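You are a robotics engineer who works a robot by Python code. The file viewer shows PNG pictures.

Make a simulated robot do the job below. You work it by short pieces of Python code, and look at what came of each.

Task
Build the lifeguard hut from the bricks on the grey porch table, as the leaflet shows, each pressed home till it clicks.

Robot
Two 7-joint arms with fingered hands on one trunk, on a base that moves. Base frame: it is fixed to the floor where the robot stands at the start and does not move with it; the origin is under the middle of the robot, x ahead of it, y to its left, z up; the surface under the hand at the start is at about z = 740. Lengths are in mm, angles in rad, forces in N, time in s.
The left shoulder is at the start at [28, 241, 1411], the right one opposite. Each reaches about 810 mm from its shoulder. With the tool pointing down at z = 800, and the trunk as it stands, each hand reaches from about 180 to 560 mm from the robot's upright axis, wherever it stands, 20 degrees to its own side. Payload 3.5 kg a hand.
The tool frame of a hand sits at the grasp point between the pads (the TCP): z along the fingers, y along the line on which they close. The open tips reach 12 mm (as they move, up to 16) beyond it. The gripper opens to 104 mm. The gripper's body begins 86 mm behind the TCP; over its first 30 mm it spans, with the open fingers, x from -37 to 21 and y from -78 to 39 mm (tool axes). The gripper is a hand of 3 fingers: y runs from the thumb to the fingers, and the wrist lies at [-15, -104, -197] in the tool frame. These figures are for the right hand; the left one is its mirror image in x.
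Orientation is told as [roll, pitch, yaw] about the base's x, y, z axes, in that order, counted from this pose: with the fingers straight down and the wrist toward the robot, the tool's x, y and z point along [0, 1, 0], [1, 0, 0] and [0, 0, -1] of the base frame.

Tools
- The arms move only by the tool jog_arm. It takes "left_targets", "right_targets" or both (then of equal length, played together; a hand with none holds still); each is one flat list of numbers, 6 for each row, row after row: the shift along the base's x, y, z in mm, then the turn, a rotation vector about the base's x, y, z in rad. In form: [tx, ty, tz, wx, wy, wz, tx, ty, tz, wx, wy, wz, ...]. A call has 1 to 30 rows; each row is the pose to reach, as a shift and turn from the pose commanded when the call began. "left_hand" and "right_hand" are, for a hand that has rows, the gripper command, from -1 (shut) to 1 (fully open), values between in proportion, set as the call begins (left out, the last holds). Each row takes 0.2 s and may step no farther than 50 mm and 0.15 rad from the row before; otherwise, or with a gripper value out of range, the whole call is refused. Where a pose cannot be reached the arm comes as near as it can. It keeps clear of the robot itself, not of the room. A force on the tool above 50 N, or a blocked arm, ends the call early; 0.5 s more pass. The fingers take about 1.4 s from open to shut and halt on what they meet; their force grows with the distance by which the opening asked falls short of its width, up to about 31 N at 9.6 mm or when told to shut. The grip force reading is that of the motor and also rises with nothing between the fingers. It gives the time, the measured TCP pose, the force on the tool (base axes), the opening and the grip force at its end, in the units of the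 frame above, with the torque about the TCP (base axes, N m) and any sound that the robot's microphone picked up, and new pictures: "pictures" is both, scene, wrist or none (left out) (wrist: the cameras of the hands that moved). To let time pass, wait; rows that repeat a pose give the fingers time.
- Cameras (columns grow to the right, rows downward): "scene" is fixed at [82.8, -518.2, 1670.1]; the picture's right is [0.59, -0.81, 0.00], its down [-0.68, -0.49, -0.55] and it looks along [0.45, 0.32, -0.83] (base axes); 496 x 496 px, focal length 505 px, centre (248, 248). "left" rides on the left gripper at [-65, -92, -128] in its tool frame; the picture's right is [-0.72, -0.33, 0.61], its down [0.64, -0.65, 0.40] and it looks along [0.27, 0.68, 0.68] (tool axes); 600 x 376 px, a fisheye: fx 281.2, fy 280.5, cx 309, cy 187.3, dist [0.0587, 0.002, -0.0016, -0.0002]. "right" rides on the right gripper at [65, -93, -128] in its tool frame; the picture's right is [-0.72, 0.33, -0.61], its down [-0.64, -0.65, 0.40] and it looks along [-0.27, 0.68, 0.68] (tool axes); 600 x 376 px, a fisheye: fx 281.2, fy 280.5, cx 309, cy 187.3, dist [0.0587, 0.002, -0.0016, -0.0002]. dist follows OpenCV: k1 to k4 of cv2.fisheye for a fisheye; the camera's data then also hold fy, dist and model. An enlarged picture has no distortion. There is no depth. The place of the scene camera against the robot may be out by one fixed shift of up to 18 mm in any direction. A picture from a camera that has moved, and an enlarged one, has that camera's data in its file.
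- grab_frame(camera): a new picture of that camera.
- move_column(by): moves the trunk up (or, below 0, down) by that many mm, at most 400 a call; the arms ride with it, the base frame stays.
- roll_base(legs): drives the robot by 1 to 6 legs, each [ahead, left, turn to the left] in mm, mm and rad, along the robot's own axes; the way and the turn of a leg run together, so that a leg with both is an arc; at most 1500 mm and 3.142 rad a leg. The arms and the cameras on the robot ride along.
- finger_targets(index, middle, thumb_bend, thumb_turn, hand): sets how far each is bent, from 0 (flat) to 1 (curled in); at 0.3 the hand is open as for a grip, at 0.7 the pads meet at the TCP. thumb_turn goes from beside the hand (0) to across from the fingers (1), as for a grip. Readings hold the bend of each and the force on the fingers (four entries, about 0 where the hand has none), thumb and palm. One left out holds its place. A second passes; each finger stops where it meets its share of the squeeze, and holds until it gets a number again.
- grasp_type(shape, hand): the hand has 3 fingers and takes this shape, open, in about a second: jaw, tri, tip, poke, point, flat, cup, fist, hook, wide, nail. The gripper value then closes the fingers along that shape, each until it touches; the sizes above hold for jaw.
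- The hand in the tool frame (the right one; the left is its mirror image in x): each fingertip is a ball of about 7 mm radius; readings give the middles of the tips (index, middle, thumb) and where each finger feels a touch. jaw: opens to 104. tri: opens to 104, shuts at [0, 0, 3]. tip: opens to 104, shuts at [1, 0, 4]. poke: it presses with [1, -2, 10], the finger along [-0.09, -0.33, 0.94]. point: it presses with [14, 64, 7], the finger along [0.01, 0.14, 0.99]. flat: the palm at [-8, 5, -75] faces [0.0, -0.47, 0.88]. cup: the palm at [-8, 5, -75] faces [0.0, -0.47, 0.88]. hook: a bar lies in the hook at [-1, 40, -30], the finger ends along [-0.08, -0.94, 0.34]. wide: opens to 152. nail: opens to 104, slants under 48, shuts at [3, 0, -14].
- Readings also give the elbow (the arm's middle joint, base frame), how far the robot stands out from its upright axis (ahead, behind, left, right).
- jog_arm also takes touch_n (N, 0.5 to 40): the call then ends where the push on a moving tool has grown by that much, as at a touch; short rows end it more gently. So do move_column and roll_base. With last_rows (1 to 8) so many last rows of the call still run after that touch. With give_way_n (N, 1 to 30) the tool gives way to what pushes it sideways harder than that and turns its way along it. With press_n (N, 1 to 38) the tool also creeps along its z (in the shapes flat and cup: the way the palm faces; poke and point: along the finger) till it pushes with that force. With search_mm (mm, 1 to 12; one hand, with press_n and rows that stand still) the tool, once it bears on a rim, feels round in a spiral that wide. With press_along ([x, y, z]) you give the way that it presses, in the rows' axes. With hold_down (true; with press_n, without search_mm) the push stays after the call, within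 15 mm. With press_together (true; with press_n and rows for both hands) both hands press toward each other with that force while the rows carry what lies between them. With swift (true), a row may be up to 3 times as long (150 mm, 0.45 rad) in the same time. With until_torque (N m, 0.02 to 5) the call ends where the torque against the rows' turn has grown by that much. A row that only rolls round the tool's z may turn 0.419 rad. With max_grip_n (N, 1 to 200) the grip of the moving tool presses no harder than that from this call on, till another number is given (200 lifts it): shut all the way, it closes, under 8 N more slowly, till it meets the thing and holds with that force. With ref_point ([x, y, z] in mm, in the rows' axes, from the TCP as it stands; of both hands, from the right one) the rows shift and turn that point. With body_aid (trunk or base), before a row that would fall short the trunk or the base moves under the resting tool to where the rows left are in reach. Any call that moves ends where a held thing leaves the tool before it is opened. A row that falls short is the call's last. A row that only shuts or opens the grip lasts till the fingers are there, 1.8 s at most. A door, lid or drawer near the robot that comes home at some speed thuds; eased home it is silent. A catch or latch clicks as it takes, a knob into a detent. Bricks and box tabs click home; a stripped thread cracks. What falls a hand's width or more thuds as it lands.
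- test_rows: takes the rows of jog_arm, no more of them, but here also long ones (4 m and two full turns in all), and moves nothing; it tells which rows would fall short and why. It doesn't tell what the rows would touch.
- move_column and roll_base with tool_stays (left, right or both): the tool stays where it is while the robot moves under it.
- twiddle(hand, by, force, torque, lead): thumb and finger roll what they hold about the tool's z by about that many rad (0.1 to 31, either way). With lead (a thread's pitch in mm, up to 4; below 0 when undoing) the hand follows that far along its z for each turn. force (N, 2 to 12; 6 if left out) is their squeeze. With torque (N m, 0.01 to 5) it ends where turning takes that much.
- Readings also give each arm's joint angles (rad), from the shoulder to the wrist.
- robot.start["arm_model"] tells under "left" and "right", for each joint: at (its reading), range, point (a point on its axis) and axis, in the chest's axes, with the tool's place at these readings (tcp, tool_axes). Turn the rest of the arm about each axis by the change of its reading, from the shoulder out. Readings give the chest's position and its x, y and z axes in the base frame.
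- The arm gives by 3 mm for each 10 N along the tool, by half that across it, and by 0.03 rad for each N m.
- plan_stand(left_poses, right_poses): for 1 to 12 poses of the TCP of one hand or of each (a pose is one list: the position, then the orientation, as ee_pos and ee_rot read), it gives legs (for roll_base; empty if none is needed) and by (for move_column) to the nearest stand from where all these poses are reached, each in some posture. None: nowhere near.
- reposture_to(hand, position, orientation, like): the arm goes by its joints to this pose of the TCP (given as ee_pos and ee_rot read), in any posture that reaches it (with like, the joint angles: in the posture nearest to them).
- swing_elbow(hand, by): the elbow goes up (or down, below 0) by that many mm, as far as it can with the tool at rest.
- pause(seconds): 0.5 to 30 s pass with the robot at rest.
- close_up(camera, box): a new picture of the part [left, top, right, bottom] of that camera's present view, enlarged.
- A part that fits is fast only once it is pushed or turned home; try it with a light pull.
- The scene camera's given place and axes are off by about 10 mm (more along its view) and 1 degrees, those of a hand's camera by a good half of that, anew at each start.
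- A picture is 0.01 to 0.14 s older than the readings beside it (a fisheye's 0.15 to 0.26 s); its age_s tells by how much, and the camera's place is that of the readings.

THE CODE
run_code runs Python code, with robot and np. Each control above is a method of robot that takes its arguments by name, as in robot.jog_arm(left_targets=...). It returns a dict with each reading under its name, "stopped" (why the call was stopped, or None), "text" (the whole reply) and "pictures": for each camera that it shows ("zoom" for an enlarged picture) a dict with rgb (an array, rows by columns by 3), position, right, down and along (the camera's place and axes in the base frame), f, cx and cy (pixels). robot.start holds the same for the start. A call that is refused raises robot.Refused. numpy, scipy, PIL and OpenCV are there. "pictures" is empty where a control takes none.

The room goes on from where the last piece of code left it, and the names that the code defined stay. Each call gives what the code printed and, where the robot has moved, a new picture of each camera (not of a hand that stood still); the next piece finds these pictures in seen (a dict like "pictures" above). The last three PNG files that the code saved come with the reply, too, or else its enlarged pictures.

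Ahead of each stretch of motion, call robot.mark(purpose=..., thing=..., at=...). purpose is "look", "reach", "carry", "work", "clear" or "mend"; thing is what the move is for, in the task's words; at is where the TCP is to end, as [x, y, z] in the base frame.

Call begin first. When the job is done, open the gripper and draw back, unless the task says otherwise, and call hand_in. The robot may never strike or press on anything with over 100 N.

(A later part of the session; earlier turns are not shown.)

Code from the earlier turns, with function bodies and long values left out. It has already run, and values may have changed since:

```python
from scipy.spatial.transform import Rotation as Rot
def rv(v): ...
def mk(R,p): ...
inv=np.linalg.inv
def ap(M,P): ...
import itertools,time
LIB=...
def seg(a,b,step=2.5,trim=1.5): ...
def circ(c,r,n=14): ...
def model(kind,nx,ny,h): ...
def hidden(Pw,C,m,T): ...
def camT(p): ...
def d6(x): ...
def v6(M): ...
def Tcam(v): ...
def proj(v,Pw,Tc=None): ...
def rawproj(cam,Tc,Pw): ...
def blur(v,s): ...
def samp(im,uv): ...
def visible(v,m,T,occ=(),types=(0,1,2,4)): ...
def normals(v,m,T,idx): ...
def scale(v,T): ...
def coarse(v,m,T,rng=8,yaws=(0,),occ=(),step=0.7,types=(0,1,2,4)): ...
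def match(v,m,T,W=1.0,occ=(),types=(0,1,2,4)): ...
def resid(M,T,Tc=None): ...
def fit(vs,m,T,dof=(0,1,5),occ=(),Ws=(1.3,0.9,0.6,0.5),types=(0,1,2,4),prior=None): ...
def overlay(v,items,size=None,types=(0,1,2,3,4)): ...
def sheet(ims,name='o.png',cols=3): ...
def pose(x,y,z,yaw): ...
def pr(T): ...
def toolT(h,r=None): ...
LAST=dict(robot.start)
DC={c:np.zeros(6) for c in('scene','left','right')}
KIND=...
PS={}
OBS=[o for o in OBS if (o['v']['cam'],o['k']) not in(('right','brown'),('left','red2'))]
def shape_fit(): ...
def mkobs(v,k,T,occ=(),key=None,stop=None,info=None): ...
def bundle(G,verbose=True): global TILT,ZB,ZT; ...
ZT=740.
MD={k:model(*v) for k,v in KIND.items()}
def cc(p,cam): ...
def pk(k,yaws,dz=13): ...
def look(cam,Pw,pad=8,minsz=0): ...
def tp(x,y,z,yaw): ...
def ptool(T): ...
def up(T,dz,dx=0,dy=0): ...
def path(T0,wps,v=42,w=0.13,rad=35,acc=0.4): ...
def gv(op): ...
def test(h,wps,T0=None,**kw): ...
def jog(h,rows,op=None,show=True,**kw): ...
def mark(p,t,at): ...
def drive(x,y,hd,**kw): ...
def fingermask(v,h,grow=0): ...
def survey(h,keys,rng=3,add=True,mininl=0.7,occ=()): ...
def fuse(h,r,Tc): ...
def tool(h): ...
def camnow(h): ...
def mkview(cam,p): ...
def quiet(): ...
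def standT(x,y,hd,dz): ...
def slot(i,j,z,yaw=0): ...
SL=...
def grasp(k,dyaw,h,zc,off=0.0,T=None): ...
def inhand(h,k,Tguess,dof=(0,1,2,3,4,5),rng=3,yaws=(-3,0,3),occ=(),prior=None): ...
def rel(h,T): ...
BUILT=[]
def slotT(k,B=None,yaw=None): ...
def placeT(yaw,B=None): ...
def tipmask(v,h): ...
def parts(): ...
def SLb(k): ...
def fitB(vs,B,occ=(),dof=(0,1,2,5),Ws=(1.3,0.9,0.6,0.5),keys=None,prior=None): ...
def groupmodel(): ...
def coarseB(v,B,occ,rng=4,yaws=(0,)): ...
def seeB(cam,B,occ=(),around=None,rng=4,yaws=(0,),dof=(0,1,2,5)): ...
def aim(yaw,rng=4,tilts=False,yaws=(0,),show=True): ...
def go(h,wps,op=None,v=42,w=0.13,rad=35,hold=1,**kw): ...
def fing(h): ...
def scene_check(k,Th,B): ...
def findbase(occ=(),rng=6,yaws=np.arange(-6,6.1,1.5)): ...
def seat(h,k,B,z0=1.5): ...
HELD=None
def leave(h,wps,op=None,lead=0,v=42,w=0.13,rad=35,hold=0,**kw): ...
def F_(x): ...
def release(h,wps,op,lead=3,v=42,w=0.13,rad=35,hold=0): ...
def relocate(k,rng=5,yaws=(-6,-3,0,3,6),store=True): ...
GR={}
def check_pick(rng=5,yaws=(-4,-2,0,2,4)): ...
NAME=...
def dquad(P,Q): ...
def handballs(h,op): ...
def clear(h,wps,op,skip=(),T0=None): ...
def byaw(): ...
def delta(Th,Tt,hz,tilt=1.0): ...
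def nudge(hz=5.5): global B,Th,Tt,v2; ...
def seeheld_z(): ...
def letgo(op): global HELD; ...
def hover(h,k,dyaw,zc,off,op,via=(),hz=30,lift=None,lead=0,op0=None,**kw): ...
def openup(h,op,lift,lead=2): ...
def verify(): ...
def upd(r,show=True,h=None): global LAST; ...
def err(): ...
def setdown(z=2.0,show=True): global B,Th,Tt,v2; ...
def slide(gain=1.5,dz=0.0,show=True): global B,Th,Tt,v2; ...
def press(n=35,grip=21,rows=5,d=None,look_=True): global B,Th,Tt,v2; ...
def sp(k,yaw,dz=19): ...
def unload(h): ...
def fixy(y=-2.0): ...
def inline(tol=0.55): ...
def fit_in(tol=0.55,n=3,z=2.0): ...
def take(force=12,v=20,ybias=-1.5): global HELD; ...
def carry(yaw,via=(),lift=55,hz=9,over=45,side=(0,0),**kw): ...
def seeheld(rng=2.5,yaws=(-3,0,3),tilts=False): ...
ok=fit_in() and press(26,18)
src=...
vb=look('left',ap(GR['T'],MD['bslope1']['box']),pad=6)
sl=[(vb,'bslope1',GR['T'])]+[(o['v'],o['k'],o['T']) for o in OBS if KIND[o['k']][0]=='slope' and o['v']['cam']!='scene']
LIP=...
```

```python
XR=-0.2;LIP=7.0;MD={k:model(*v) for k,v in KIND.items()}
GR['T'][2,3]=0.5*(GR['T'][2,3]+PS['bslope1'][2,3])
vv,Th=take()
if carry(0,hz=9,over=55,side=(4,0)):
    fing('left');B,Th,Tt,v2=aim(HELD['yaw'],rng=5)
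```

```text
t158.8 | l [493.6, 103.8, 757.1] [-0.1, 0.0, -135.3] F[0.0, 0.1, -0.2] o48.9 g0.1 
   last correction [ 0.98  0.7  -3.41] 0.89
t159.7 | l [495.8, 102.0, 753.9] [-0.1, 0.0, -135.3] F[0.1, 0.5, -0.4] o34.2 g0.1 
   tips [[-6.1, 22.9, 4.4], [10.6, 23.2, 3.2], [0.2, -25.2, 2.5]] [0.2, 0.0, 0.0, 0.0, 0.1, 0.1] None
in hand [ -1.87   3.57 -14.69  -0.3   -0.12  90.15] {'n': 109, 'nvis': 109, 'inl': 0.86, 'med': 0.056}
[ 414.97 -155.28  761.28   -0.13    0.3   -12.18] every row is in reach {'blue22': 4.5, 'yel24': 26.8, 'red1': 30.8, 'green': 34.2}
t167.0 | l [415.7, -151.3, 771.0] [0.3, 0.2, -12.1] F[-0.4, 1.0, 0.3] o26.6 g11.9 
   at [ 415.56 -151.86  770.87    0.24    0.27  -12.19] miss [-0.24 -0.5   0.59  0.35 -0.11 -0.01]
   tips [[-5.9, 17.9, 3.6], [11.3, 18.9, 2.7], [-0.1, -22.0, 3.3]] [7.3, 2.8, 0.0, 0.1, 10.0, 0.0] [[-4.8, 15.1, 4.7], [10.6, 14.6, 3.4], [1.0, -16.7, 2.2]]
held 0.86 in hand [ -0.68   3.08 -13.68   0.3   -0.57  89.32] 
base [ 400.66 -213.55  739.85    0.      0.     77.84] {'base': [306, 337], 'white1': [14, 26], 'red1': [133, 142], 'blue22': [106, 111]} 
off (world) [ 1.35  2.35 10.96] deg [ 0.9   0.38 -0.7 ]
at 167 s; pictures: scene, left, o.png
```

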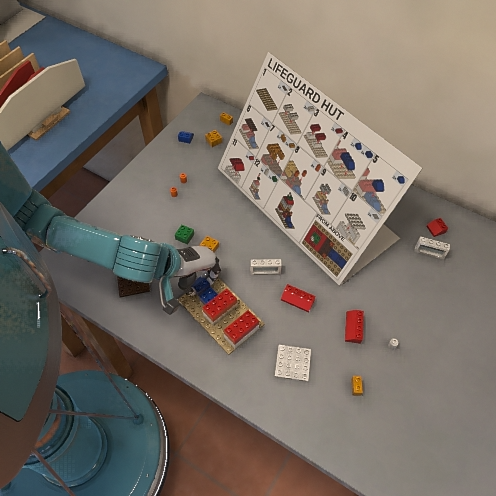

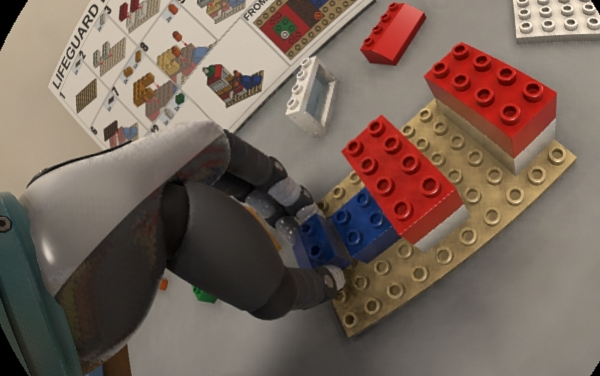

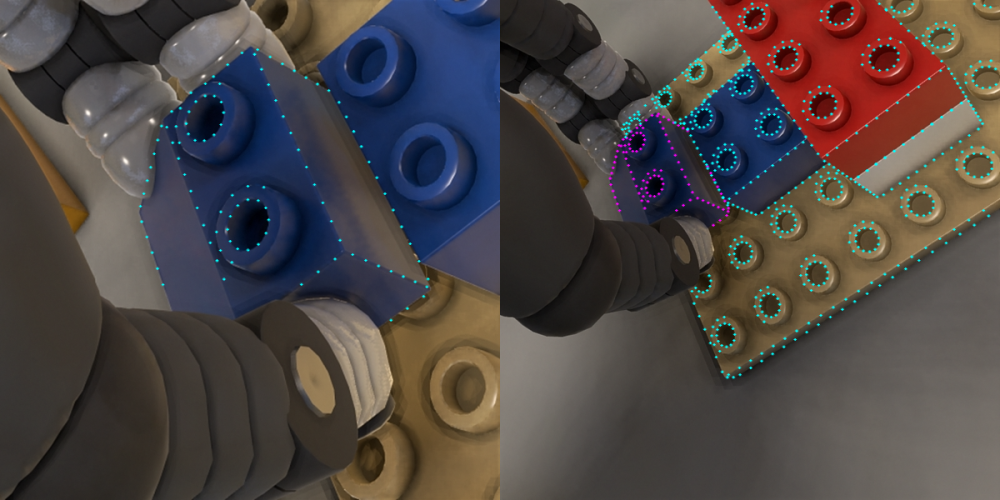

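```python
ok=fit_in() and press(30,20)
print(ok)
if ok: quiet()
else: _=aim(HELD['yaw'],rng=3)
```

```text
t168.1 | l [415.9, -154.6, 762.8] [-0.6, -0.3, -11.4] F[-0.8, 0.4, 4.6] o26.6 g11.9 
held 0.8 in hand [ -1.26   2.85 -12.91   0.68  -0.69  89.2 ] 
base [ 400.91 -213.57  739.44    0.      0.     77.92] {'base': [288, 322], 'white1': [16, 26], 'red1': [134, 140], 'blue22': [111, 111]} 
off (world) [ 0.8  -0.64  4.64] deg [ 0.1   0.38 -0.09]
worst stud, lowest, highest [1.04 4.58 4.7 ]
t168.9 | l [415.1, -153.7, 763.3] [-0.7, -0.2, -11.5] F[-1.3, -1.0, 3.9] o26.7 g12.4 
held 0.92 in hand [ -2.15   2.21 -11.99   1.04  -0.6   89.66] 
base [ 401.22 -213.73  739.68    0.      0.     77.87] {'base': [282, 312], 'white1': [15, 26], 'red1': [131, 138], 'blue22': [105, 111]} 
off (world) [-1.32 -0.26  4.58] deg [-0.    0.87  0.32]
worst stud, lowest, highest [1.4  4.44 4.73]
t169.6 | l [417.2, -152.6, 762.7] [-0.7, -0.3, -12.0] F[0.0, -0.7, 2.7] o26.7 g11.6 
held 0.9 in hand [ -1.78   2.69 -12.23   0.97  -0.81  89.28] 
base [ 402.58 -212.01  739.7     0.      0.     77.29] {'base': [282, 326], 'white1': [15, 26], 'red1': [133, 139], 'blue22': [107, 111]} 
off (world) [-0.96 -0.18  4.31] deg [0.17 0.74 0.03]
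worst stud, lowest, highest [0.98 4.2  4.42]
t170.3 | l [419.0, -151.6, 762.7] [-0.7, -0.1, -11.9] F[0.0, 0.2, 1.4] o26.7 g12.5 
held 0.88 in hand [ -2.23   2.67 -11.95   1.35  -0.91  88.95] 
base [ 403.58 -210.65  739.58    0.      0.     76.68] {'base': [293, 327], 'white1': [15, 26], 'red1': [139, 143], 'blue22': [98, 103]} 
off (world) [-1.56 -0.23  4.78] deg [0.37 1.11 0.37]
worst stud, lowest, highest [1.64 4.6  4.96]
False
held 0.9 in hand [ -2.04   2.63 -12.09   1.22  -0.63  88.69] 
base [ 402.66 -211.31  741.43    0.      0.     77.93] {'base': [181, 326], 'white1': [12, 26], 'red1': [57, 139], 'blue22': [66, 111]} 
off (world) [0.9  0.03 2.79] deg [ 0.06  1.04 -1.14]
at 170 s; pictures: scene, left, o.png
```

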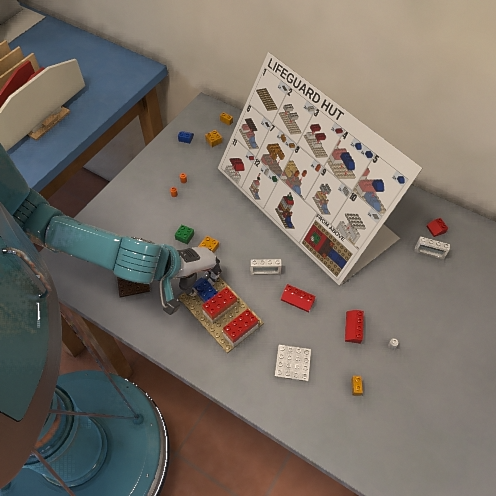

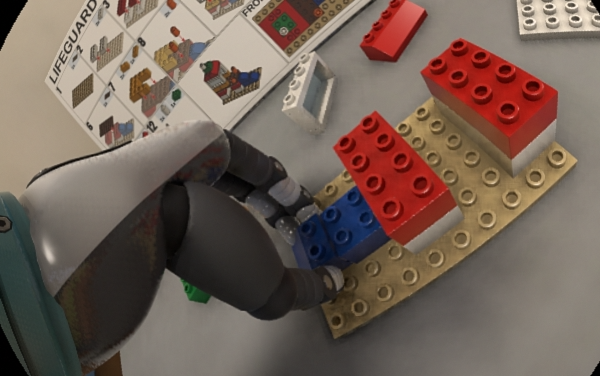

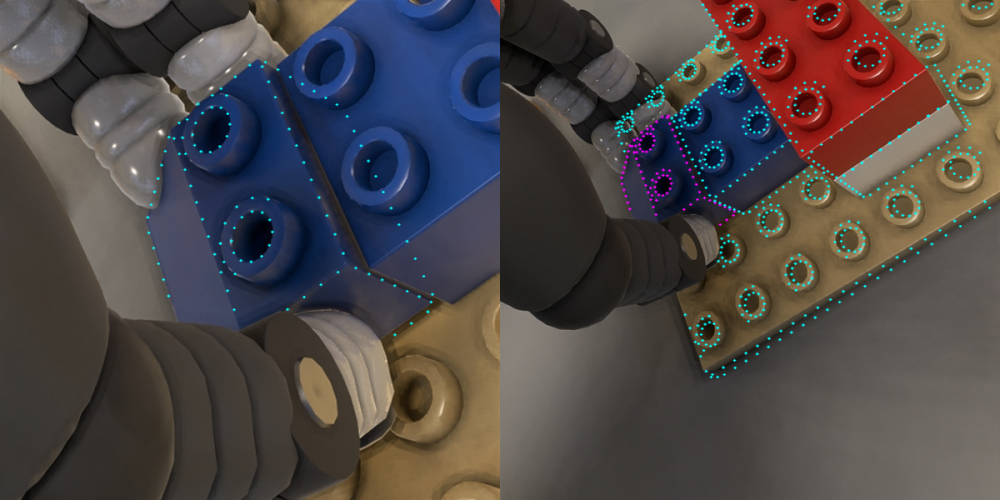

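```python
def aim(yaw,rng=4,tilts=False,yaws=(0,),show=True,contact=False):
    h,k=HELD['h'],HELD['k'];Th,info,v=seeheld(tilts=tilts)
    occ=[(MD[k],Th)];c=(PS['base']@SL[k])[:3,3]
    around=c+np.array([[x,y,z] for x in(-48,48) for y in(-48,48) for z in(-10,10)])
    B,inl,v2=seeB(h,PS['base'],occ,around,rng,yaws)
    q=lambda i: sum(a for a,b in i.values())/max(1,sum(b for a,b in i.values()))
    if q(inl)<0.75:
        B2,inl2,v2=seeB(h,PS['base'],occ,around,7,(-3,-2,-1,0,1,2,3))
        if q(inl2)>q(inl): B,inl=B2,inl2
    dyaw=pr(B)[5]-pr(PS['base'])[5]
    if q(inl)>0.75 and (abs(dyaw)>0.4 or np.linalg.norm((B-PS['base'])[:2,3])>2.5): PS['base']=pose(B[0,3],B[1,3],ZT,pr(B)[5])
    Tt=slotT(k,B,yaw);ray_=Tcam(v)[:3,3]-Th[:3,3];ray_/=ray_[2];raw=Th[:3,3]-Tt[:3,3]
    if contact and MD[k]['st'].shape[0]<=4:
        z=3.1
        for _ in range(4): z=3.05+min(1.15,0.5*np.linalg.norm((raw+ray_*(z-raw[2]))[:2]))
        if abs(z-raw[2])<2.5: Th=Th.copy();Th[:3,3]+=ray_*(z-raw[2])
    print('held %.2f'%info['inl'],rel(h,Th),'base %.2f'%q(inl),pr(B)[[0,1,2,5]],'\n  off',np.round(Th[:3,3]-Tt[:3,3],2),('raw %s'%np.round(raw,2)) if contact else '','deg',np.round(np.degrees(Rot.from_matrix(Th[:3,:3]@Tt[:3,:3].T).as_rotvec()),2))
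    if show: sheet([overlay(v,[(MD[k],Th)],450),overlay(v2,[(MD[k],Th,(255,0,255))]+[(MD[q],B@SLb(q)) for q in parts()],450)])
    return B,Th,Tt,v2
def touching(): return LAST[HELD['h']+'_wrist_force'][2]>1.3
def setdown(z=1.8,show=True):
    global B,Th,Tt,v2
    h=HELD['h'];z0=Th[2,3]-Tt[2,3];d=delta(Th,Tt,min(z0,6.5));n=max(1,int(np.ceil(np.linalg.norm(d[3:])/0.06)))
    rows=[d*(i+1)/n for i in range(n)]+[delta(Th,Tt,a) for a in(min(z0,5.5),3.5,z,z)]
    mark('work',NAME[HELD['k']],placeT(HELD['yaw']));jog(h,rows)
    B,Th,Tt,v2=aim(HELD['yaw'],rng=3,show=show,contact=touching());print('  worst stud, lowest, highest',np.round(err(),2))
def slide(gain=1.5,dz=0.0,show=True):
    global B,Th,Tt,v2
    h=HELD['h'];d=delta(Th,Tt,Th[2,3]-Tt[2,3],tilt=0.0)*(gain if touching() else 1.0);d[2]=dz if touching() else -1.5
    jog(h,[d*[1,1,0,1,1,1]+[0,0,0.4,0,0,0],d,d]);B,Th,Tt,v2=aim(HELD['yaw'],rng=3,yaws=(-1,0,1),show=show,contact=touching());print('  worst stud, lowest, highest',np.round(err(),2))
PS['base']=pose(402.8,-211.2,ZT,76.7)
B,Th,Tt,v2=aim(HELD['yaw'],rng=3,contact=True,show=False);print(err())
ok=inline(0.7) and press(30,20)
print(ok)
if ok: quiet()
```

```text
held 0.95 [ -1.25   3.33 -13.43   1.32  -0.71  88.87] base 0.90 [ 403.58 -210.65  739.58   76.68] 
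  off [-0.47  0.18  3.3 ] raw [-1.4  -0.27  4.62] deg [0.16 1.12 0.28]
(np.float64(0.5513632047599036), np.float64(3.129936246267789), np.float64(3.473124033176873))
t171.5 | l [420.0, -152.0, 761.3] [-1.1, 0.1, -11.9] F[-3.4, 5.1, 30.9] o25.8 g20.4 
   tips [[-5.8, 17.1, 4.1], [10.7, 19.0, 3.3], [1.9, -22.0, 2.8]] [13.5, 6.7, 0.0, 0.0, 42.3, 0.0] [[-6.3, 14.2, 3.7], [11.4, 14.2, 3.0], [-0.4, -20.7, 8.0]]
held 0.93 [ -3.09   2.8  -10.69   1.46  -1.91  88.88] base 0.91 [ 404.01 -210.59  740.     76.61] 
  off [-2.   -0.57  4.71]  deg [1.05 1.32 0.5 ]
worst stud, lowest, highest [2.17 4.4  5.02]
False
at 172 s; pictures: scene, o.png
```

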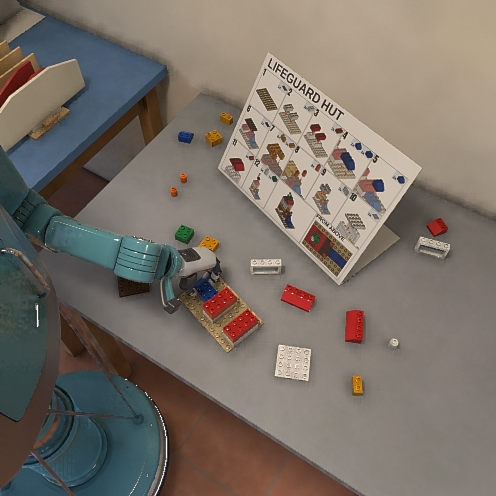

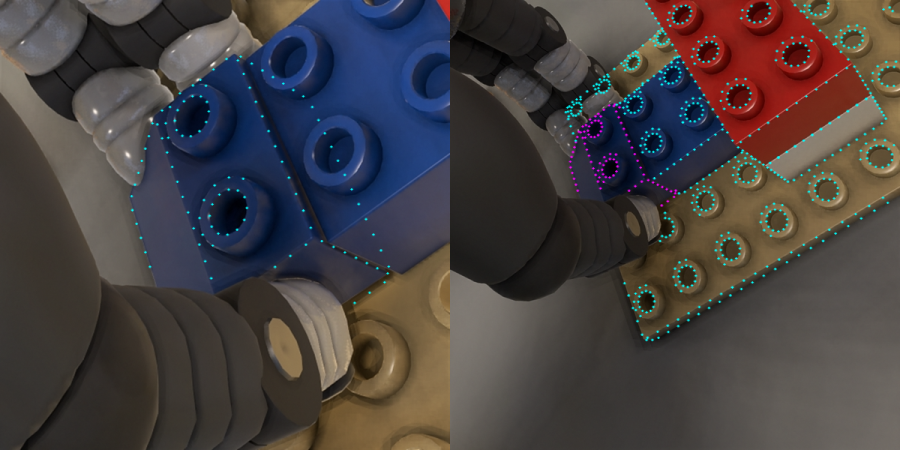

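```python
def regrip(zc,off,op,z_part=2.2,force=12):
    h,k=HELD['h'],HELD['k'];jog(h,[unload(h)*0.9],max_grip_n=12)
    T=slotT(k,B,HELD['yaw'])@pose(0,0,z_part,0)
    dy=90*round((ptool(tool(h))[5]-pr(T)[5])/90) if KIND[k][0]!='round' else ptool(tool(h))[5]-pr(T)[5]
    g=grasp(k,dy,h,zc,off,T)@mk(np.eye(3),[0,1.0,0]);mark('mend',NAME[k],g)
    c=tool(h);d=np.r_[g[:3,3]-c[:3,3],Rot.from_matrix(g[:3,:3]@c[:3,:3].T).as_rotvec()]
    jog(h,[np.zeros(6),np.zeros(6),d*0.5,d,d],op=op)
    jog(h,[[0]*6],op=0,max_grip_n=force);fing(h);HELD['X']=inv(tool(h))@T
regrip(18,4.5,38)
B,Th,Tt,v2=aim(HELD['yaw'],rng=3,show=True)
```

```text
t172.3 | l [419.2, -149.1, 763.4] [-0.6, -0.1, -11.9] F[1.1, -0.3, -0.6] o25.1 g12.5 
t174.5 | l [418.4, -155.2, 765.6] [0.2, -0.1, -13.3] F[-0.7, 0.1, 0.1] o37.5 g0.1 
t175.8 | l [418.5, -155.2, 765.4] [0.2, 0.0, -13.2] F[0.9, -1.0, 0.0] o27.6 g12.6 
   tips [[-6.6, 20.3, 3.6], [11.5, 21.2, 4.6], [-0.2, -22.7, 3.4]] [7.8, 2.8, 0.0, 0.0, 10.2, 0.1] [[-6.0, 15.0, 4.4], [11.8, 14.5, 4.2], [-0.2, -16.2, 3.0]]
held 0.84 [ -2.32   5.64 -14.49   1.34  -0.62  90.03] base 0.91 [ 403.85 -209.79  739.71   75.95] 
  off [-2.15 -0.62  4.89]  deg [1.06 1.12 0.87]
at 176 s; pictures: scene, left, o.png
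```

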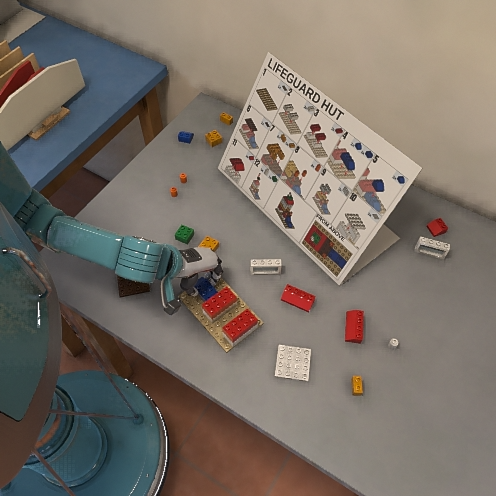

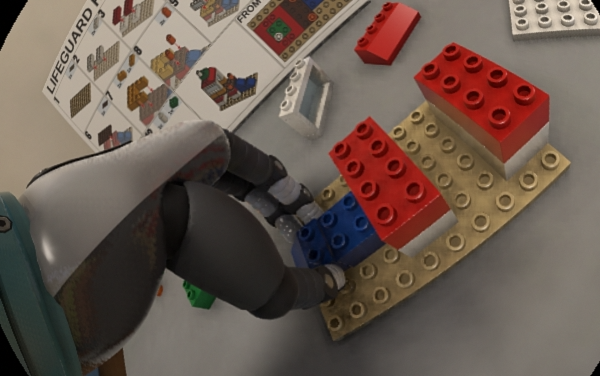

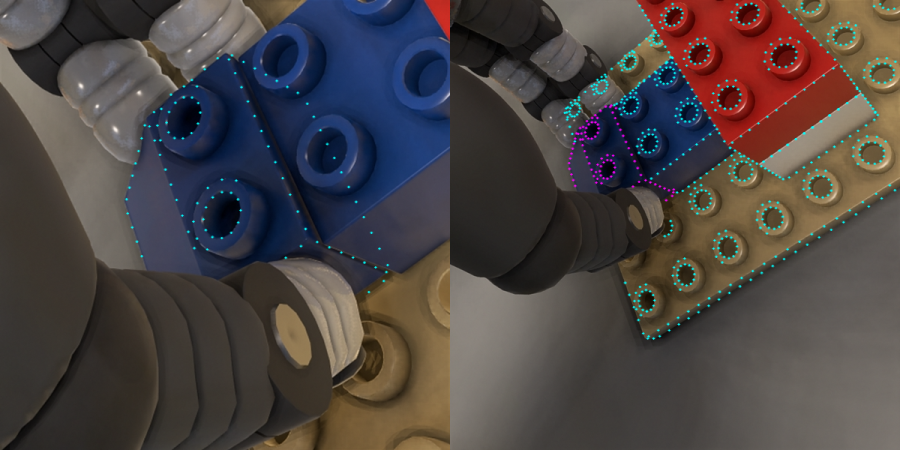

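```python
ok=press(30,22);print(ok)
if ok: quiet()
```

```text
t177.2 | l [418.5, -154.7, 761.7] [-0.3, -0.2, -13.1] F[-1.9, 5.0, 29.9] o27.7 g21.7 
   tips [[-5.9, 19.2, 3.4], [11.6, 20.3, 2.8], [0.0, -20.7, 1.7]] [16.2, 6.6, 0.1, 0.0, 38.2, 0.0] [[-4.6, 15.4, 4.8], [11.5, 15.4, 3.1], [-1.0, -19.7, 6.1]]
held 0.95 [ -0.33   7.75 -15.38   0.12  -1.93  89.62] base 0.91 [ 403.38 -209.95  739.9    75.94] 
  off [0.42 0.3  0.07]  deg [ 1.42 -0.4   0.61]
worst stud, lowest, highest [ 0.63 -0.14  0.29]
False
at 177 s; pictures: scene, left, o.png
```

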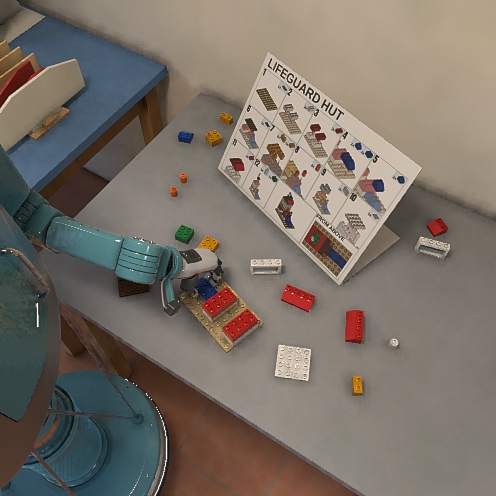

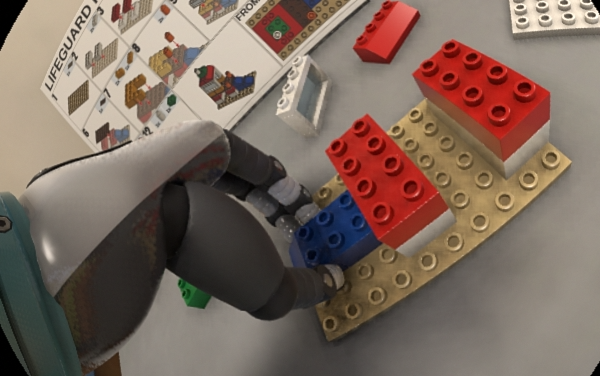

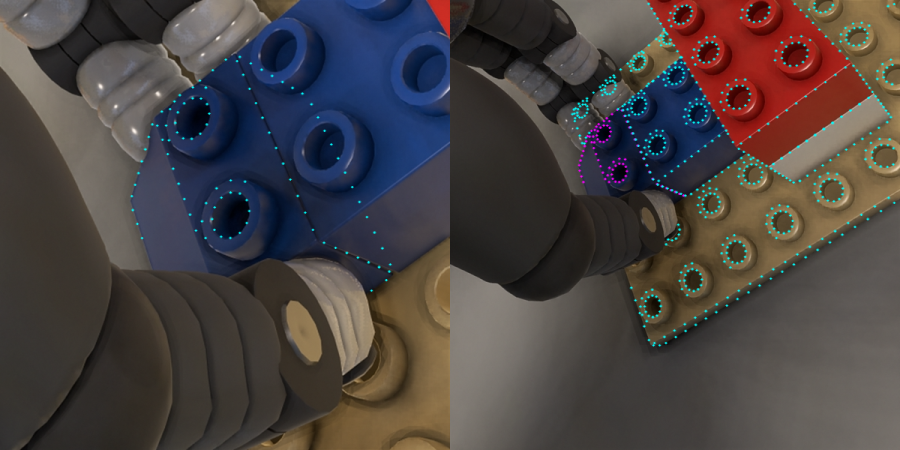

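```python
Bi=PS['base'][:3,0];Bj=PS['base'][:3,1]
# about +j: the +i side goes down; about -i: the fingers' side (-j) goes down
w=Bj*np.radians(6)+Bi*np.radians(2.5);print(np.cross(w,Bi*10)[2],np.cross(w,-Bj*20)[2])
ok=press(35,22,d=np.r_[Bi*3.0,w]);print(ok)
if ok: quiet()
```

```text
-1.0471975511965974 -0.8726646259971645
t178.4 | l [422.0, -154.0, 761.7] [-6.6, 1.3, -13.5] F[-2.6, 1.0, 35.6] o27.6 g22.1 [('heard', 'click')]
   tips [[-6.4, 16.6, 2.8], [11.6, 18.6, 2.1], [0.3, -22.7, 2.7]] [24.6, 9.7, 0.0, 0.1, 32.3, 0.0] [[-2.9, 15.1, 7.0], [12.4, 14.1, 4.4], [1.0, -19.9, 3.4]]
held 0.90 [ -1.95   8.06 -14.3   -0.97  -6.86  89.83] base 0.89 [ 404.52 -209.8   740.66   75.98] 
  off [ 0.3   0.14 -0.16]  deg [0.17 0.27 0.42]
worst stud, lowest, highest [ 0.42 -0.22 -0.11]
True
at 178 s; pictures: scene, left, o.png
```

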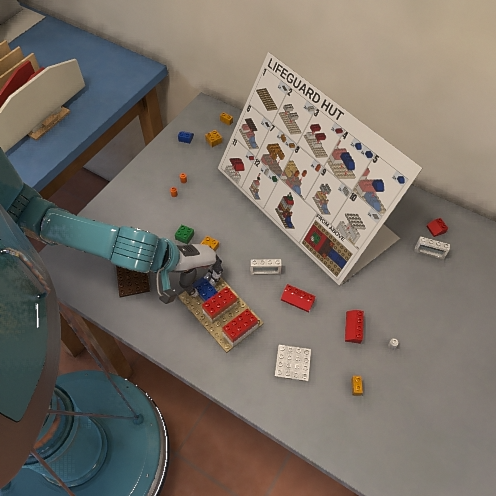

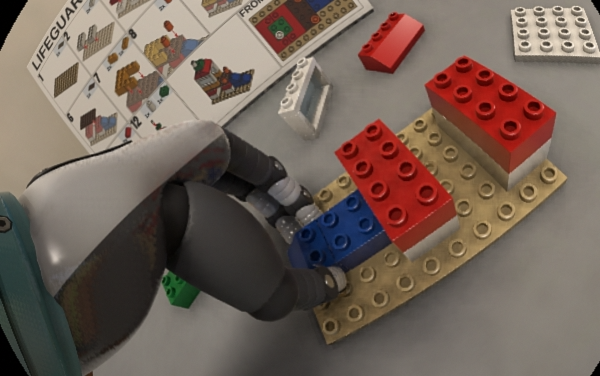

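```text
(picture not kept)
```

```python
def hover(h,k,dyaw,zc,off,op,via=(),hz=30,lift=None,lead=0,**kw):
    GR.update(h=h,k=k,dyaw=dyaw,zc=zc,off=off,op=op);g=grasp(k,dyaw,h,zc,off);c=tool(h)
    if 'tilt' in GR: g=g@GR['tilt']
    wps=([up(c,lift)] if lift else [])+list(via)+[up(g,hz+28),up(g,hz)];tx=test(h,wps+[g]).split('\n')[0];cl=clear(h,wps+[g],op,skip=[k]);print(ptool(g),tx,cl)
    if not tx.startswith('every') or cl.get('leaflet',99)<8 or min(cl.values())<1: return False
    rows=path(c,wps,rad=35);rows=np.r_[np.zeros((lead,6)),rows,rows[-1:]];assert len(rows)<=30
    mark('reach',NAME[k],g);jog(h,rows,op);print('   miss',np.round(tool(h)[:3,3]-wps[-1][:3,3],2));return True
def take(force=12,v=18,ybias=-1.0):
    global HELD
    h,k=GR['h'],GR['k'];T=GR['T'].copy();T[2,3]=PS[k][2,3];tl=GR.pop('tilt',np.eye(4));G_=lambda T: grasp(k,GR['dyaw'],h,GR['zc'],GR['off'],T)@tl@mk(np.eye(3),[0,-ybias,0])
    T[:2,3]=0.5*(T[:2,3]+PS[k][:2,3])
    rows=path(tool(h),[up(G_(T),1.5)],v=v);jog(h,np.r_[rows,rows[-1:],rows[-1:]])
    rd=KIND[k][0]=='round';vv=look(h,ap(T,MD[k]['box']),pad=14,minsz=60);vv['mask']=tipmask(vv,h)
    s,T1=coarse(vv,MD[k],T,5,(0,),step=0.5);T2,info,_=fit([vv],MD[k],T1,dof=(0,1,2) if rd else (0,1,2,5),prior=np.array([0,0,.3,0,0,0]),types=(0,1,2,3,4))
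    if info['inl']>0.7:
        r_=Tcam(vv)[:3,3]-T2[:3,3];dz=(PS[k][2,3]-T2[2,3])*(0.8 if len(MD[k]['st'])<=4 else 0.4);T=T2.copy();T[:3,3]+=r_/r_[2]*dz;print('   z by picture',round(T2[2,3],2))
    d=G_(T)[:3,3]-tool(h)[:3,3];print('   last correction',np.round(d,2),info['inl'])
    if np.linalg.norm(d)>8: print('too far off');return None,None
    jog(h,[np.r_[d,0,0,0]]*5,op=0,max_grip_n=force)
    if LAST[h+'_finger_force']<0.7*force: jog(h,[[0]*6],op=0)
    fing(h);HELD=dict(k=k,h=h,X=inv(tool(h))@T)
    Th,info,vv=seeheld(rng=4,yaws=(-6,-3,0,3,6));print('in hand',rel(h,Th),info,'z over table',round(tool(h)[2,3]-PS[k][2,3],1));return vv,Th
letgo(44);openup('left',44,45)
if hover('left','bslope2',-90,14.5,1.5,48,lift=12,via=[tp(600,100,825,-50)]):
    im=verify();check_pick()
```

```text
t179.1 | l [419.3, -151.2, 762.1] [-6.0, 2.1, -13.6] F[0.9, -2.1, 4.1] o27.0 g13.4 
t181.6 | l [418.7, -151.5, 805.9] [-5.8, 2.4, -13.5] F[0.3, -0.5, -0.2] o45.5 g0.1 
[738.55 156.56 755.01   0.05  -0.02 -68.86] every row is in reach {'yel22': 5.3, 'bslope1': 29.1, 'blue22': 31.2, 'red1': 33.5}
t184.7 | l [741.3, 158.8, 783.1] [0.0, -0.1, -69.0] F[-0.5, -0.9, -0.8] o47.1 g0.1 
   miss [ 1.74  2.84 -1.35]
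scene base [ 408.5  -207.48  740.19    0.      0.     72.59] {'base': [579, 624], 'white1': [42, 58], 'white2': [51, 58], 'red1': [214, 239], 'red2': [213, 239], 'blue22': [94, 99], 'bslope1': [68, 107]}
seat bslope1 scene [0.   0.   0.11 0.47 0.04 0.  ] 0.85
hand bslope2 [-1.42  2.37 -2.69 -0.25] {'n': 127, 'nvis': 127, 'inl': 0.88, 'med': 0.056}
scene bslope2 [-0.02  0.03  0.13] 0.91
at 185 s; pictures: scene, left, o.png
```

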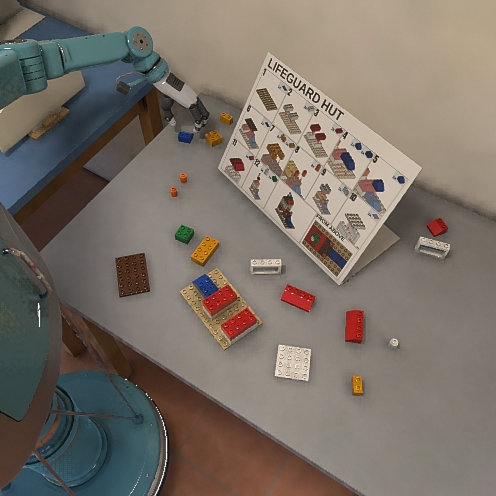

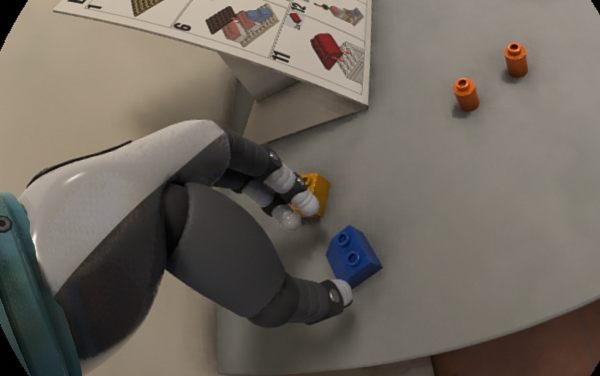

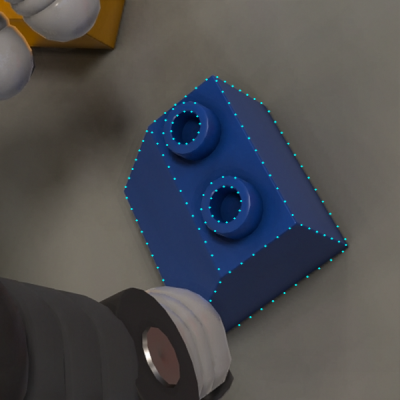

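```python
vv,Th=take()
if vv is not None and carry(0,via=[tp(610,110,830,-50)],hz=9,over=45,side=(4,0)):
    fing('left');B,Th,Tt,v2=aim(HELD['yaw'],rng=5)
```

```text
t186.0 | l [738.6, 155.7, 757.3] [0.3, -0.2, -69.0] F[-0.6, 0.5, 3.3] o47.0 g0.0 
   z by picture 739.78
   last correction [-1.08  1.8  -2.88] 0.88
t187.5 | l [737.0, 157.3, 753.1] [0.2, 0.1, -68.9] F[0.3, 0.1, 0.8] o29.1 g11.9 
   tips [[-5.4, 19.9, 3.9], [11.6, 19.7, 4.1], [0.0, -22.1, 3.0]] [4.8, 3.6, 0.0, 0.0, 8.5, 0.0] [[-6.0, 16.4, 2.9], [11.1, 14.7, 4.2], [-0.3, -16.2, 3.3]]
in hand [ -1.     2.51 -12.75   0.33  -0.26  91.66] {'n': 109, 'nvis': 109, 'inl': 0.89, 'med': 0.05} z over table 12.8
[ 418.14 -179.57  778.56   -0.25   -0.34  -19.07] every row is in reach {'red1': 3.6, 'blue22': 4.8, 'bslope1': 4.8, 'white1': 6.6}
t191.0 | l [419.9, -177.8, 790.6] [-0.3, 0.0, -19.6] F[-0.3, -0.2, 0.0] o28.8 g11.7 
   at [ 420.1  -178.03  790.74   -0.33   -0.04  -19.53] miss [ 0.76 -2.27  3.18  0.03  0.31 -0.46]
   tips [[-4.9, 20.0, 3.2], [11.6, 19.7, 4.1], [0.5, -20.5, 2.3]] [5.9, 3.9, 0.0, 0.1, 9.8, 0.0] [[-5.6, 14.7, 3.2], [9.9, 15.1, 3.8], [-0.2, -16.1, 2.8]]
held 0.91 [ -1.6    1.95 -12.26   1.61  -0.24  92.08] base 0.94 [ 409.48 -207.48  739.65   72.51] 
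  off [ 0.14  1.24 13.22]  deg [0.39 1.54 0.04]
at 191 s; pictures: scene, left, o.png
```

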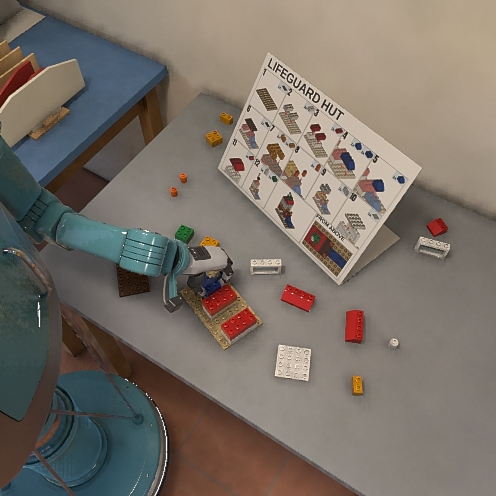

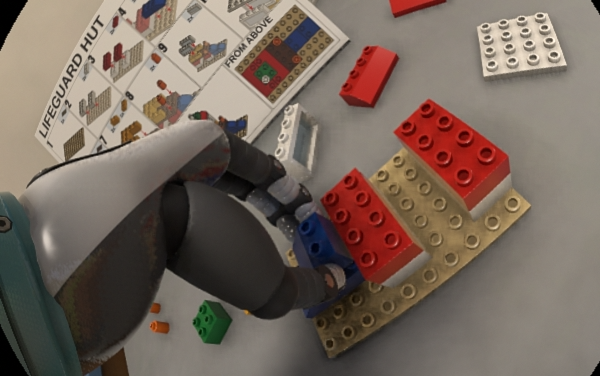

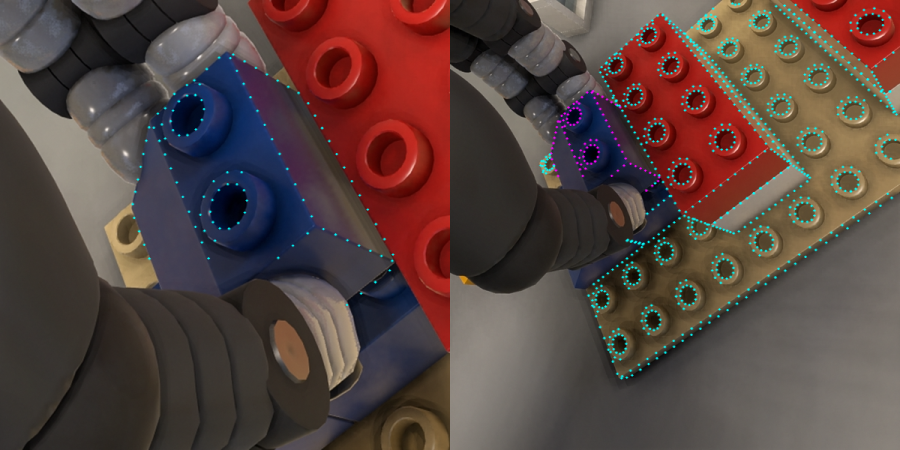

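```python
relocate('yel22',6,(-10,-5,0,5,10))
def zfix(zc):
    global Th
    h=HELD['h'];r_=(camnow(h)@d6(DC[h]))[:3,3]-Th[:3,3];Th=Th.copy();Th[:3,3]+=r_/r_[2]*(-zc-rel(h,Th)[2]);HELD['X']=inv(tool(h))@Th
zfix(12.8);Th[:3,:3]=rv(0.5*Rot.from_matrix(Tt[:3,:3]@Th[:3,:3].T).as_rotvec()*[1,1,0])@Th[:3,:3]
setdown()
```

```text
scene yel22 [-0.33 -1.24  0.86] 0.93
t192.1 | l [418.4, -178.6, 781.5] [-0.3, -1.1, -19.5] F[1.4, -0.9, 6.0] o29.1 g12.6 
held 0.96 [ -1.01   2.3  -12.58   1.6   -0.5   92.31] base 0.93 [ 408.75 -206.73  739.6    72.56] 
  off [-0.33  0.2   3.24] raw [-1.   -0.02  4.11] deg [0.21 0.46 0.37]
  worst stud, lowest, highest [0.45 3.16 3.32]
at 192 s; pictures: scene, left, o.png
```

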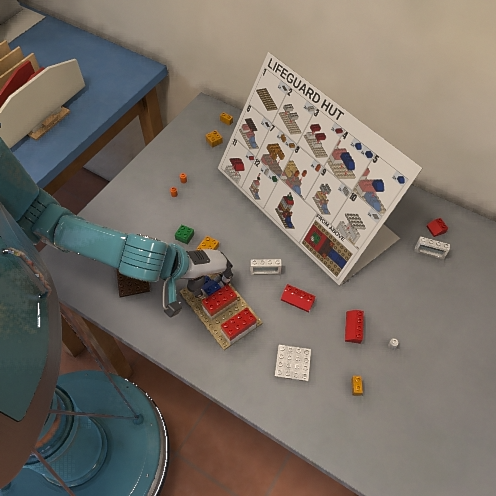

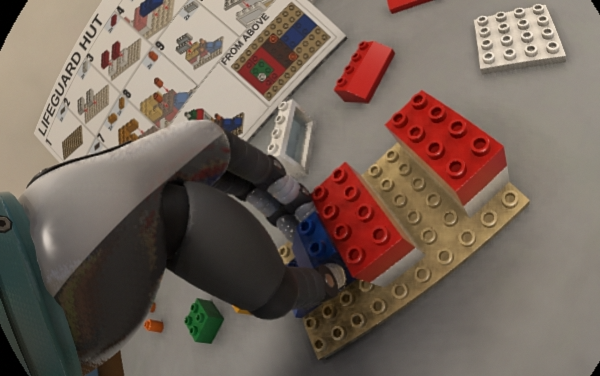

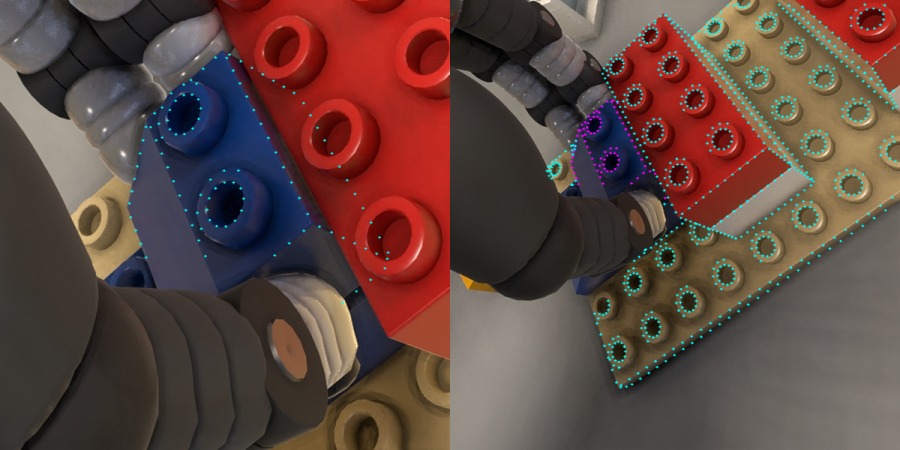

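```python
Bi=PS['base'][:3,0];Bj=PS['base'][:3,1]
ok=press(28,20,d=np.r_[Bi*1.8,Bj*np.radians(1.5)]);print(ok)
if ok: quiet()
```

```text
t193.3 | l [419.2, -178.7, 776.6] [-2.1, -1.7, -19.2] F[-2.0, 2.1, 27.0] o28.8 g20.2 [('heard', 'click')]
   tips [[-6.3, 18.5, 2.8], [11.0, 18.9, 3.5], [0.5, -20.5, 2.3]] [15.2, 7.7, 0.0, 0.0, 23.5, 0.0] [[-6.7, 15.1, 2.2], [11.2, 13.7, 3.1], [-1.2, -17.4, 2.9]]
held 0.99 [ -1.59   2.59 -10.17   1.54  -2.4   92.  ] base 0.92 [ 409.5  -206.57  739.93   72.5 ] 
  off [-0.39  0.13  0.35]  deg [ 0.12 -0.11  0.33]
worst stud, lowest, highest [0.46 0.31 0.38]
True
at 193 s; pictures: scene, left, o.png
```

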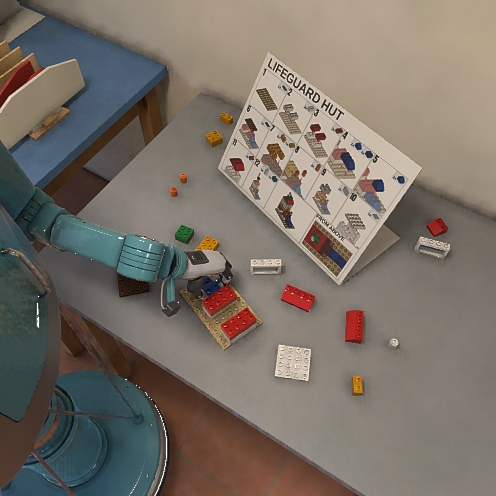

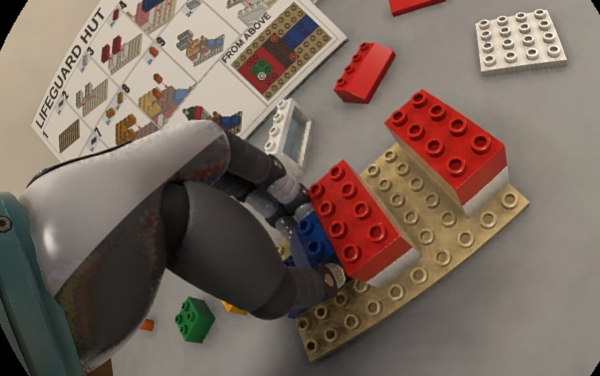

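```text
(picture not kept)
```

```python
def letgo(op=None):
    global HELD
    h,k=HELD['h'],HELD['k'];u=unload(h);u[2]+=1.0;mark('clear',NAME[k],up(tool(h),40));jog(h,[u],max_grip_n=12);BUILT.append(k);HELD=None
def openup(h,op,lift,lead=2,shift=(0,0)):
    c=tool(h);s=np.r_[PS['base'][:3,:2]@np.array(shift,float),0,0,0];rows=np.r_[[s*(i+1)/lead for i in range(lead)],path(c,[up(c,lift)],v=25,acc=0.5)+s];jog(h,rows,op)
letgo();openup('left',46,45,shift=(1.2,0))
if hover('left','brown',-90,12.0,1.0,82,hz=25):
    im=verify();check_pick()
```

```text
t194.0 | l [418.4, -176.4, 779.0] [-1.6, -1.1, -19.3] F[0.0, 0.1, 2.0] o28.1 g13.3 
t196.3 | l [418.8, -173.4, 819.9] [-1.5, -1.0, -19.3] F[0.0, -0.7, 0.6] o47.2 g0.0 
[359.51  -9.05 752.15   0.04  -0.04 -41.23] left hand would fall short: row 5 (row 5: joint 4 at its end (1 is at the shoulder); short by 19.0 mm and 0.035 rad; another posture of the arm reaches the last pose; with body_aid the robot looks for a place from which the rows are in reach) {'bslope2': 19.8, 'red1': 27.0, 'bslope1': 33.1, 'blue22': 38.1}
at 196 s; pictures: scene, left
```

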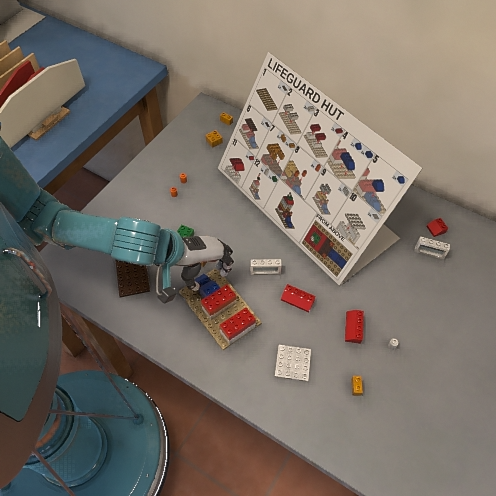

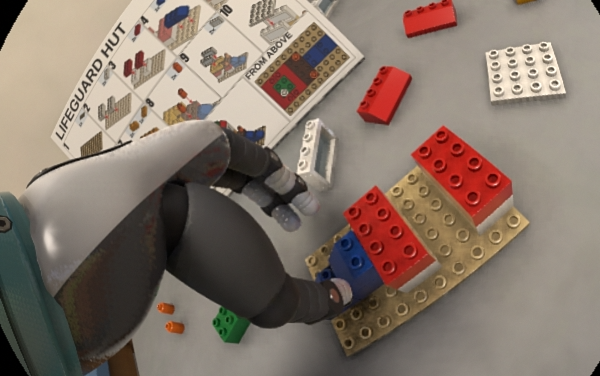

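```python
mark('reach',NAME['brown'],grasp('brown',-90,'left',12,1))
upd(robot.move_column(by=65,tool_stays='left'))
if hover('left','brown',-90,12.0,1.0,82,hz=25):
    im=verify();check_pick()
print(LAST['left_joint angles'],LAST['left_elbow'])
```

```text
t197.9 | l [419.2, -173.8, 820.0] [-1.5, -1.0, -19.3] F[0.7, -0.9, 1.0] o47.2 g0.1 | r [-79.1, -447.1, 867.8] [0.1, -0.1, -51.8] F[0.3, 0.9, -0.6] o103.8 g0.2 
[359.51  -9.05 752.15   0.04  -0.04 -41.23] every row is in reach {'bslope2': 19.3, 'red1': 26.4, 'bslope1': 32.7, 'blue22': 37.5}
t199.8 | l [360.7, -10.0, 777.3] [0.0, -0.3, -41.1] F[0.2, 0.6, 0.2] o79.3 g0.0 
   miss [ 0.35 -0.23  1.31]
scene base [ 407.81 -205.43  740.19    0.      0.     72.4 ] {'base': [559, 609], 'white1': [47, 58], 'white2': [53, 58], 'red1': [224, 239], 'red2': [216, 239], 'blue22': [11, 16], 'bslope1': [53, 94], 'bslope2': [87, 102]}
seat bslope2 scene [-0.   -0.    0.25 -0.31 -0.36  0.  ] 0.93
hand brown [ 0.12  1.07 -0.49  0.03] {'n': 463, 'nvis': 468, 'inl': 0.97, 'med': 0.053}
scene brown [0.03 0.   0.01] 0.92
[-0.606, 0.646, -0.422, 2.192, -0.435, -0.951, 1.15] [292.0, 334.2, 1076.5]
at 200 s; pictures: scene, right, left, o.png
```

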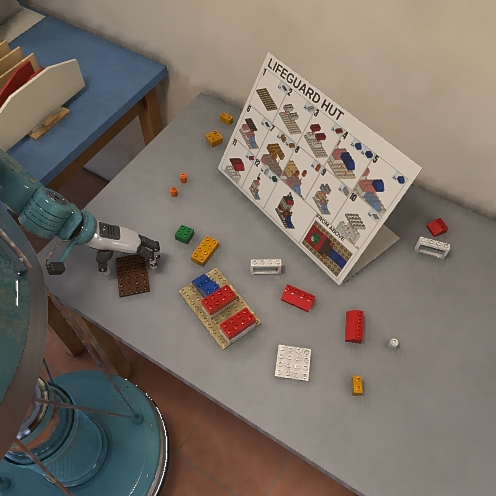

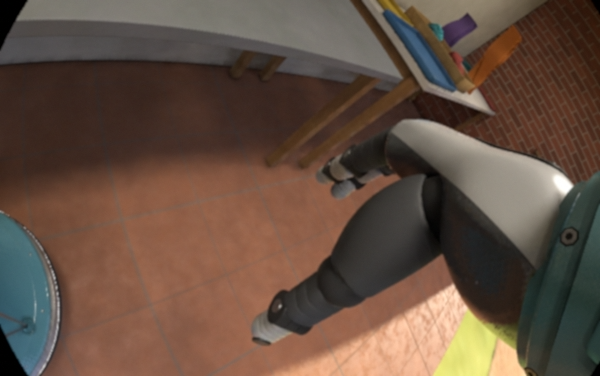

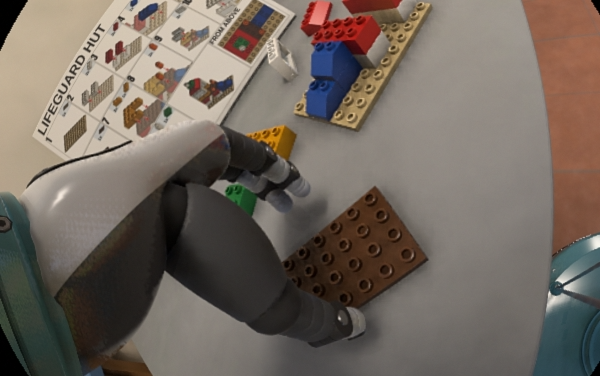

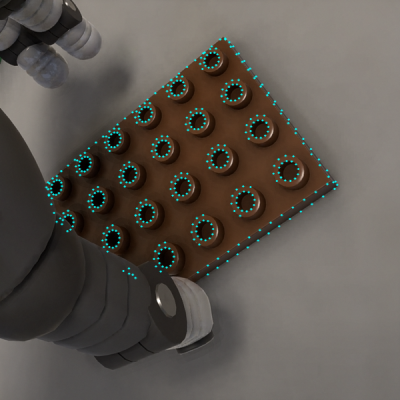

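```python
def take_flat(force=10):
    global HELD
    h,k=GR['h'],GR['k'];T=GR['T'].copy();T[2,3]=PS[k][2,3];g=grasp(k,GR['dyaw'],h,GR['zc'],GR['off'],T)@mk(np.eye(3),[0,0.8,0])
    rows=path(tool(h),[up(g,3.5)],v=16);jog(h,rows)
    jog(h,[[0]*6]*3,press_n=2.5,press_along=[0,0,-1]);fing(h);print('   z over table',round(tool(h)[2,3]-ZT,1))
    jog(h,[[0]*6]*2,op=0,max_grip_n=force,press_n=2.0,press_along=[0,0,-1]);fing(h)
    HELD=dict(k=k,h=h,X=inv(tool(h))@T)
    Th,info,vv=seeheld(rng=5,yaws=(-4,-2,0,2,4));print('in hand',rel(h,Th),info);return vv,Th
vv,Th=take_flat();sheet([overlay(vv,[(MD['brown'],Th)])])
```

```text
t201.0 | l [360.1, -8.4, 755.1] [0.1, 0.1, -41.2] F[-0.4, -0.1, 0.6] o79.3 g0.1 
t201.8 | l [359.7, -9.5, 753.3] [0.1, 0.2, -41.2] F[0.3, -0.1, -0.1] o79.3 g0.1 
   tips [[-6.7, 48.7, 3.3], [10.6, 48.0, 3.9], [-0.2, -49.2, 2.8]] [0.1, 0.0, 0.0, 0.1, 0.0, 0.1] None
   z over table 13.4
t203.5 | l [359.9, -10.0, 753.6] [0.1, 0.1, -41.2] F[0.7, -0.5, 3.5] o55.5 g4.9 
   tips [[-6.5, 34.3, 3.9], [11.7, 34.8, 3.5], [-0.2, -36.0, 2.4]] [3.0, 1.2, 0.0, 0.1, 3.8, 0.1] [[-5.9, 30.6, 8.1], [11.7, 30.8, 8.2], [-0.2, -32.0, 7.2]]
in hand [ -0.48   0.94 -13.65  -0.16  -0.12  89.96] {'n': 384, 'nvis': 398, 'inl': 0.94, 'med': 0.044}
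at 204 s; pictures: scene, left, o.png
```

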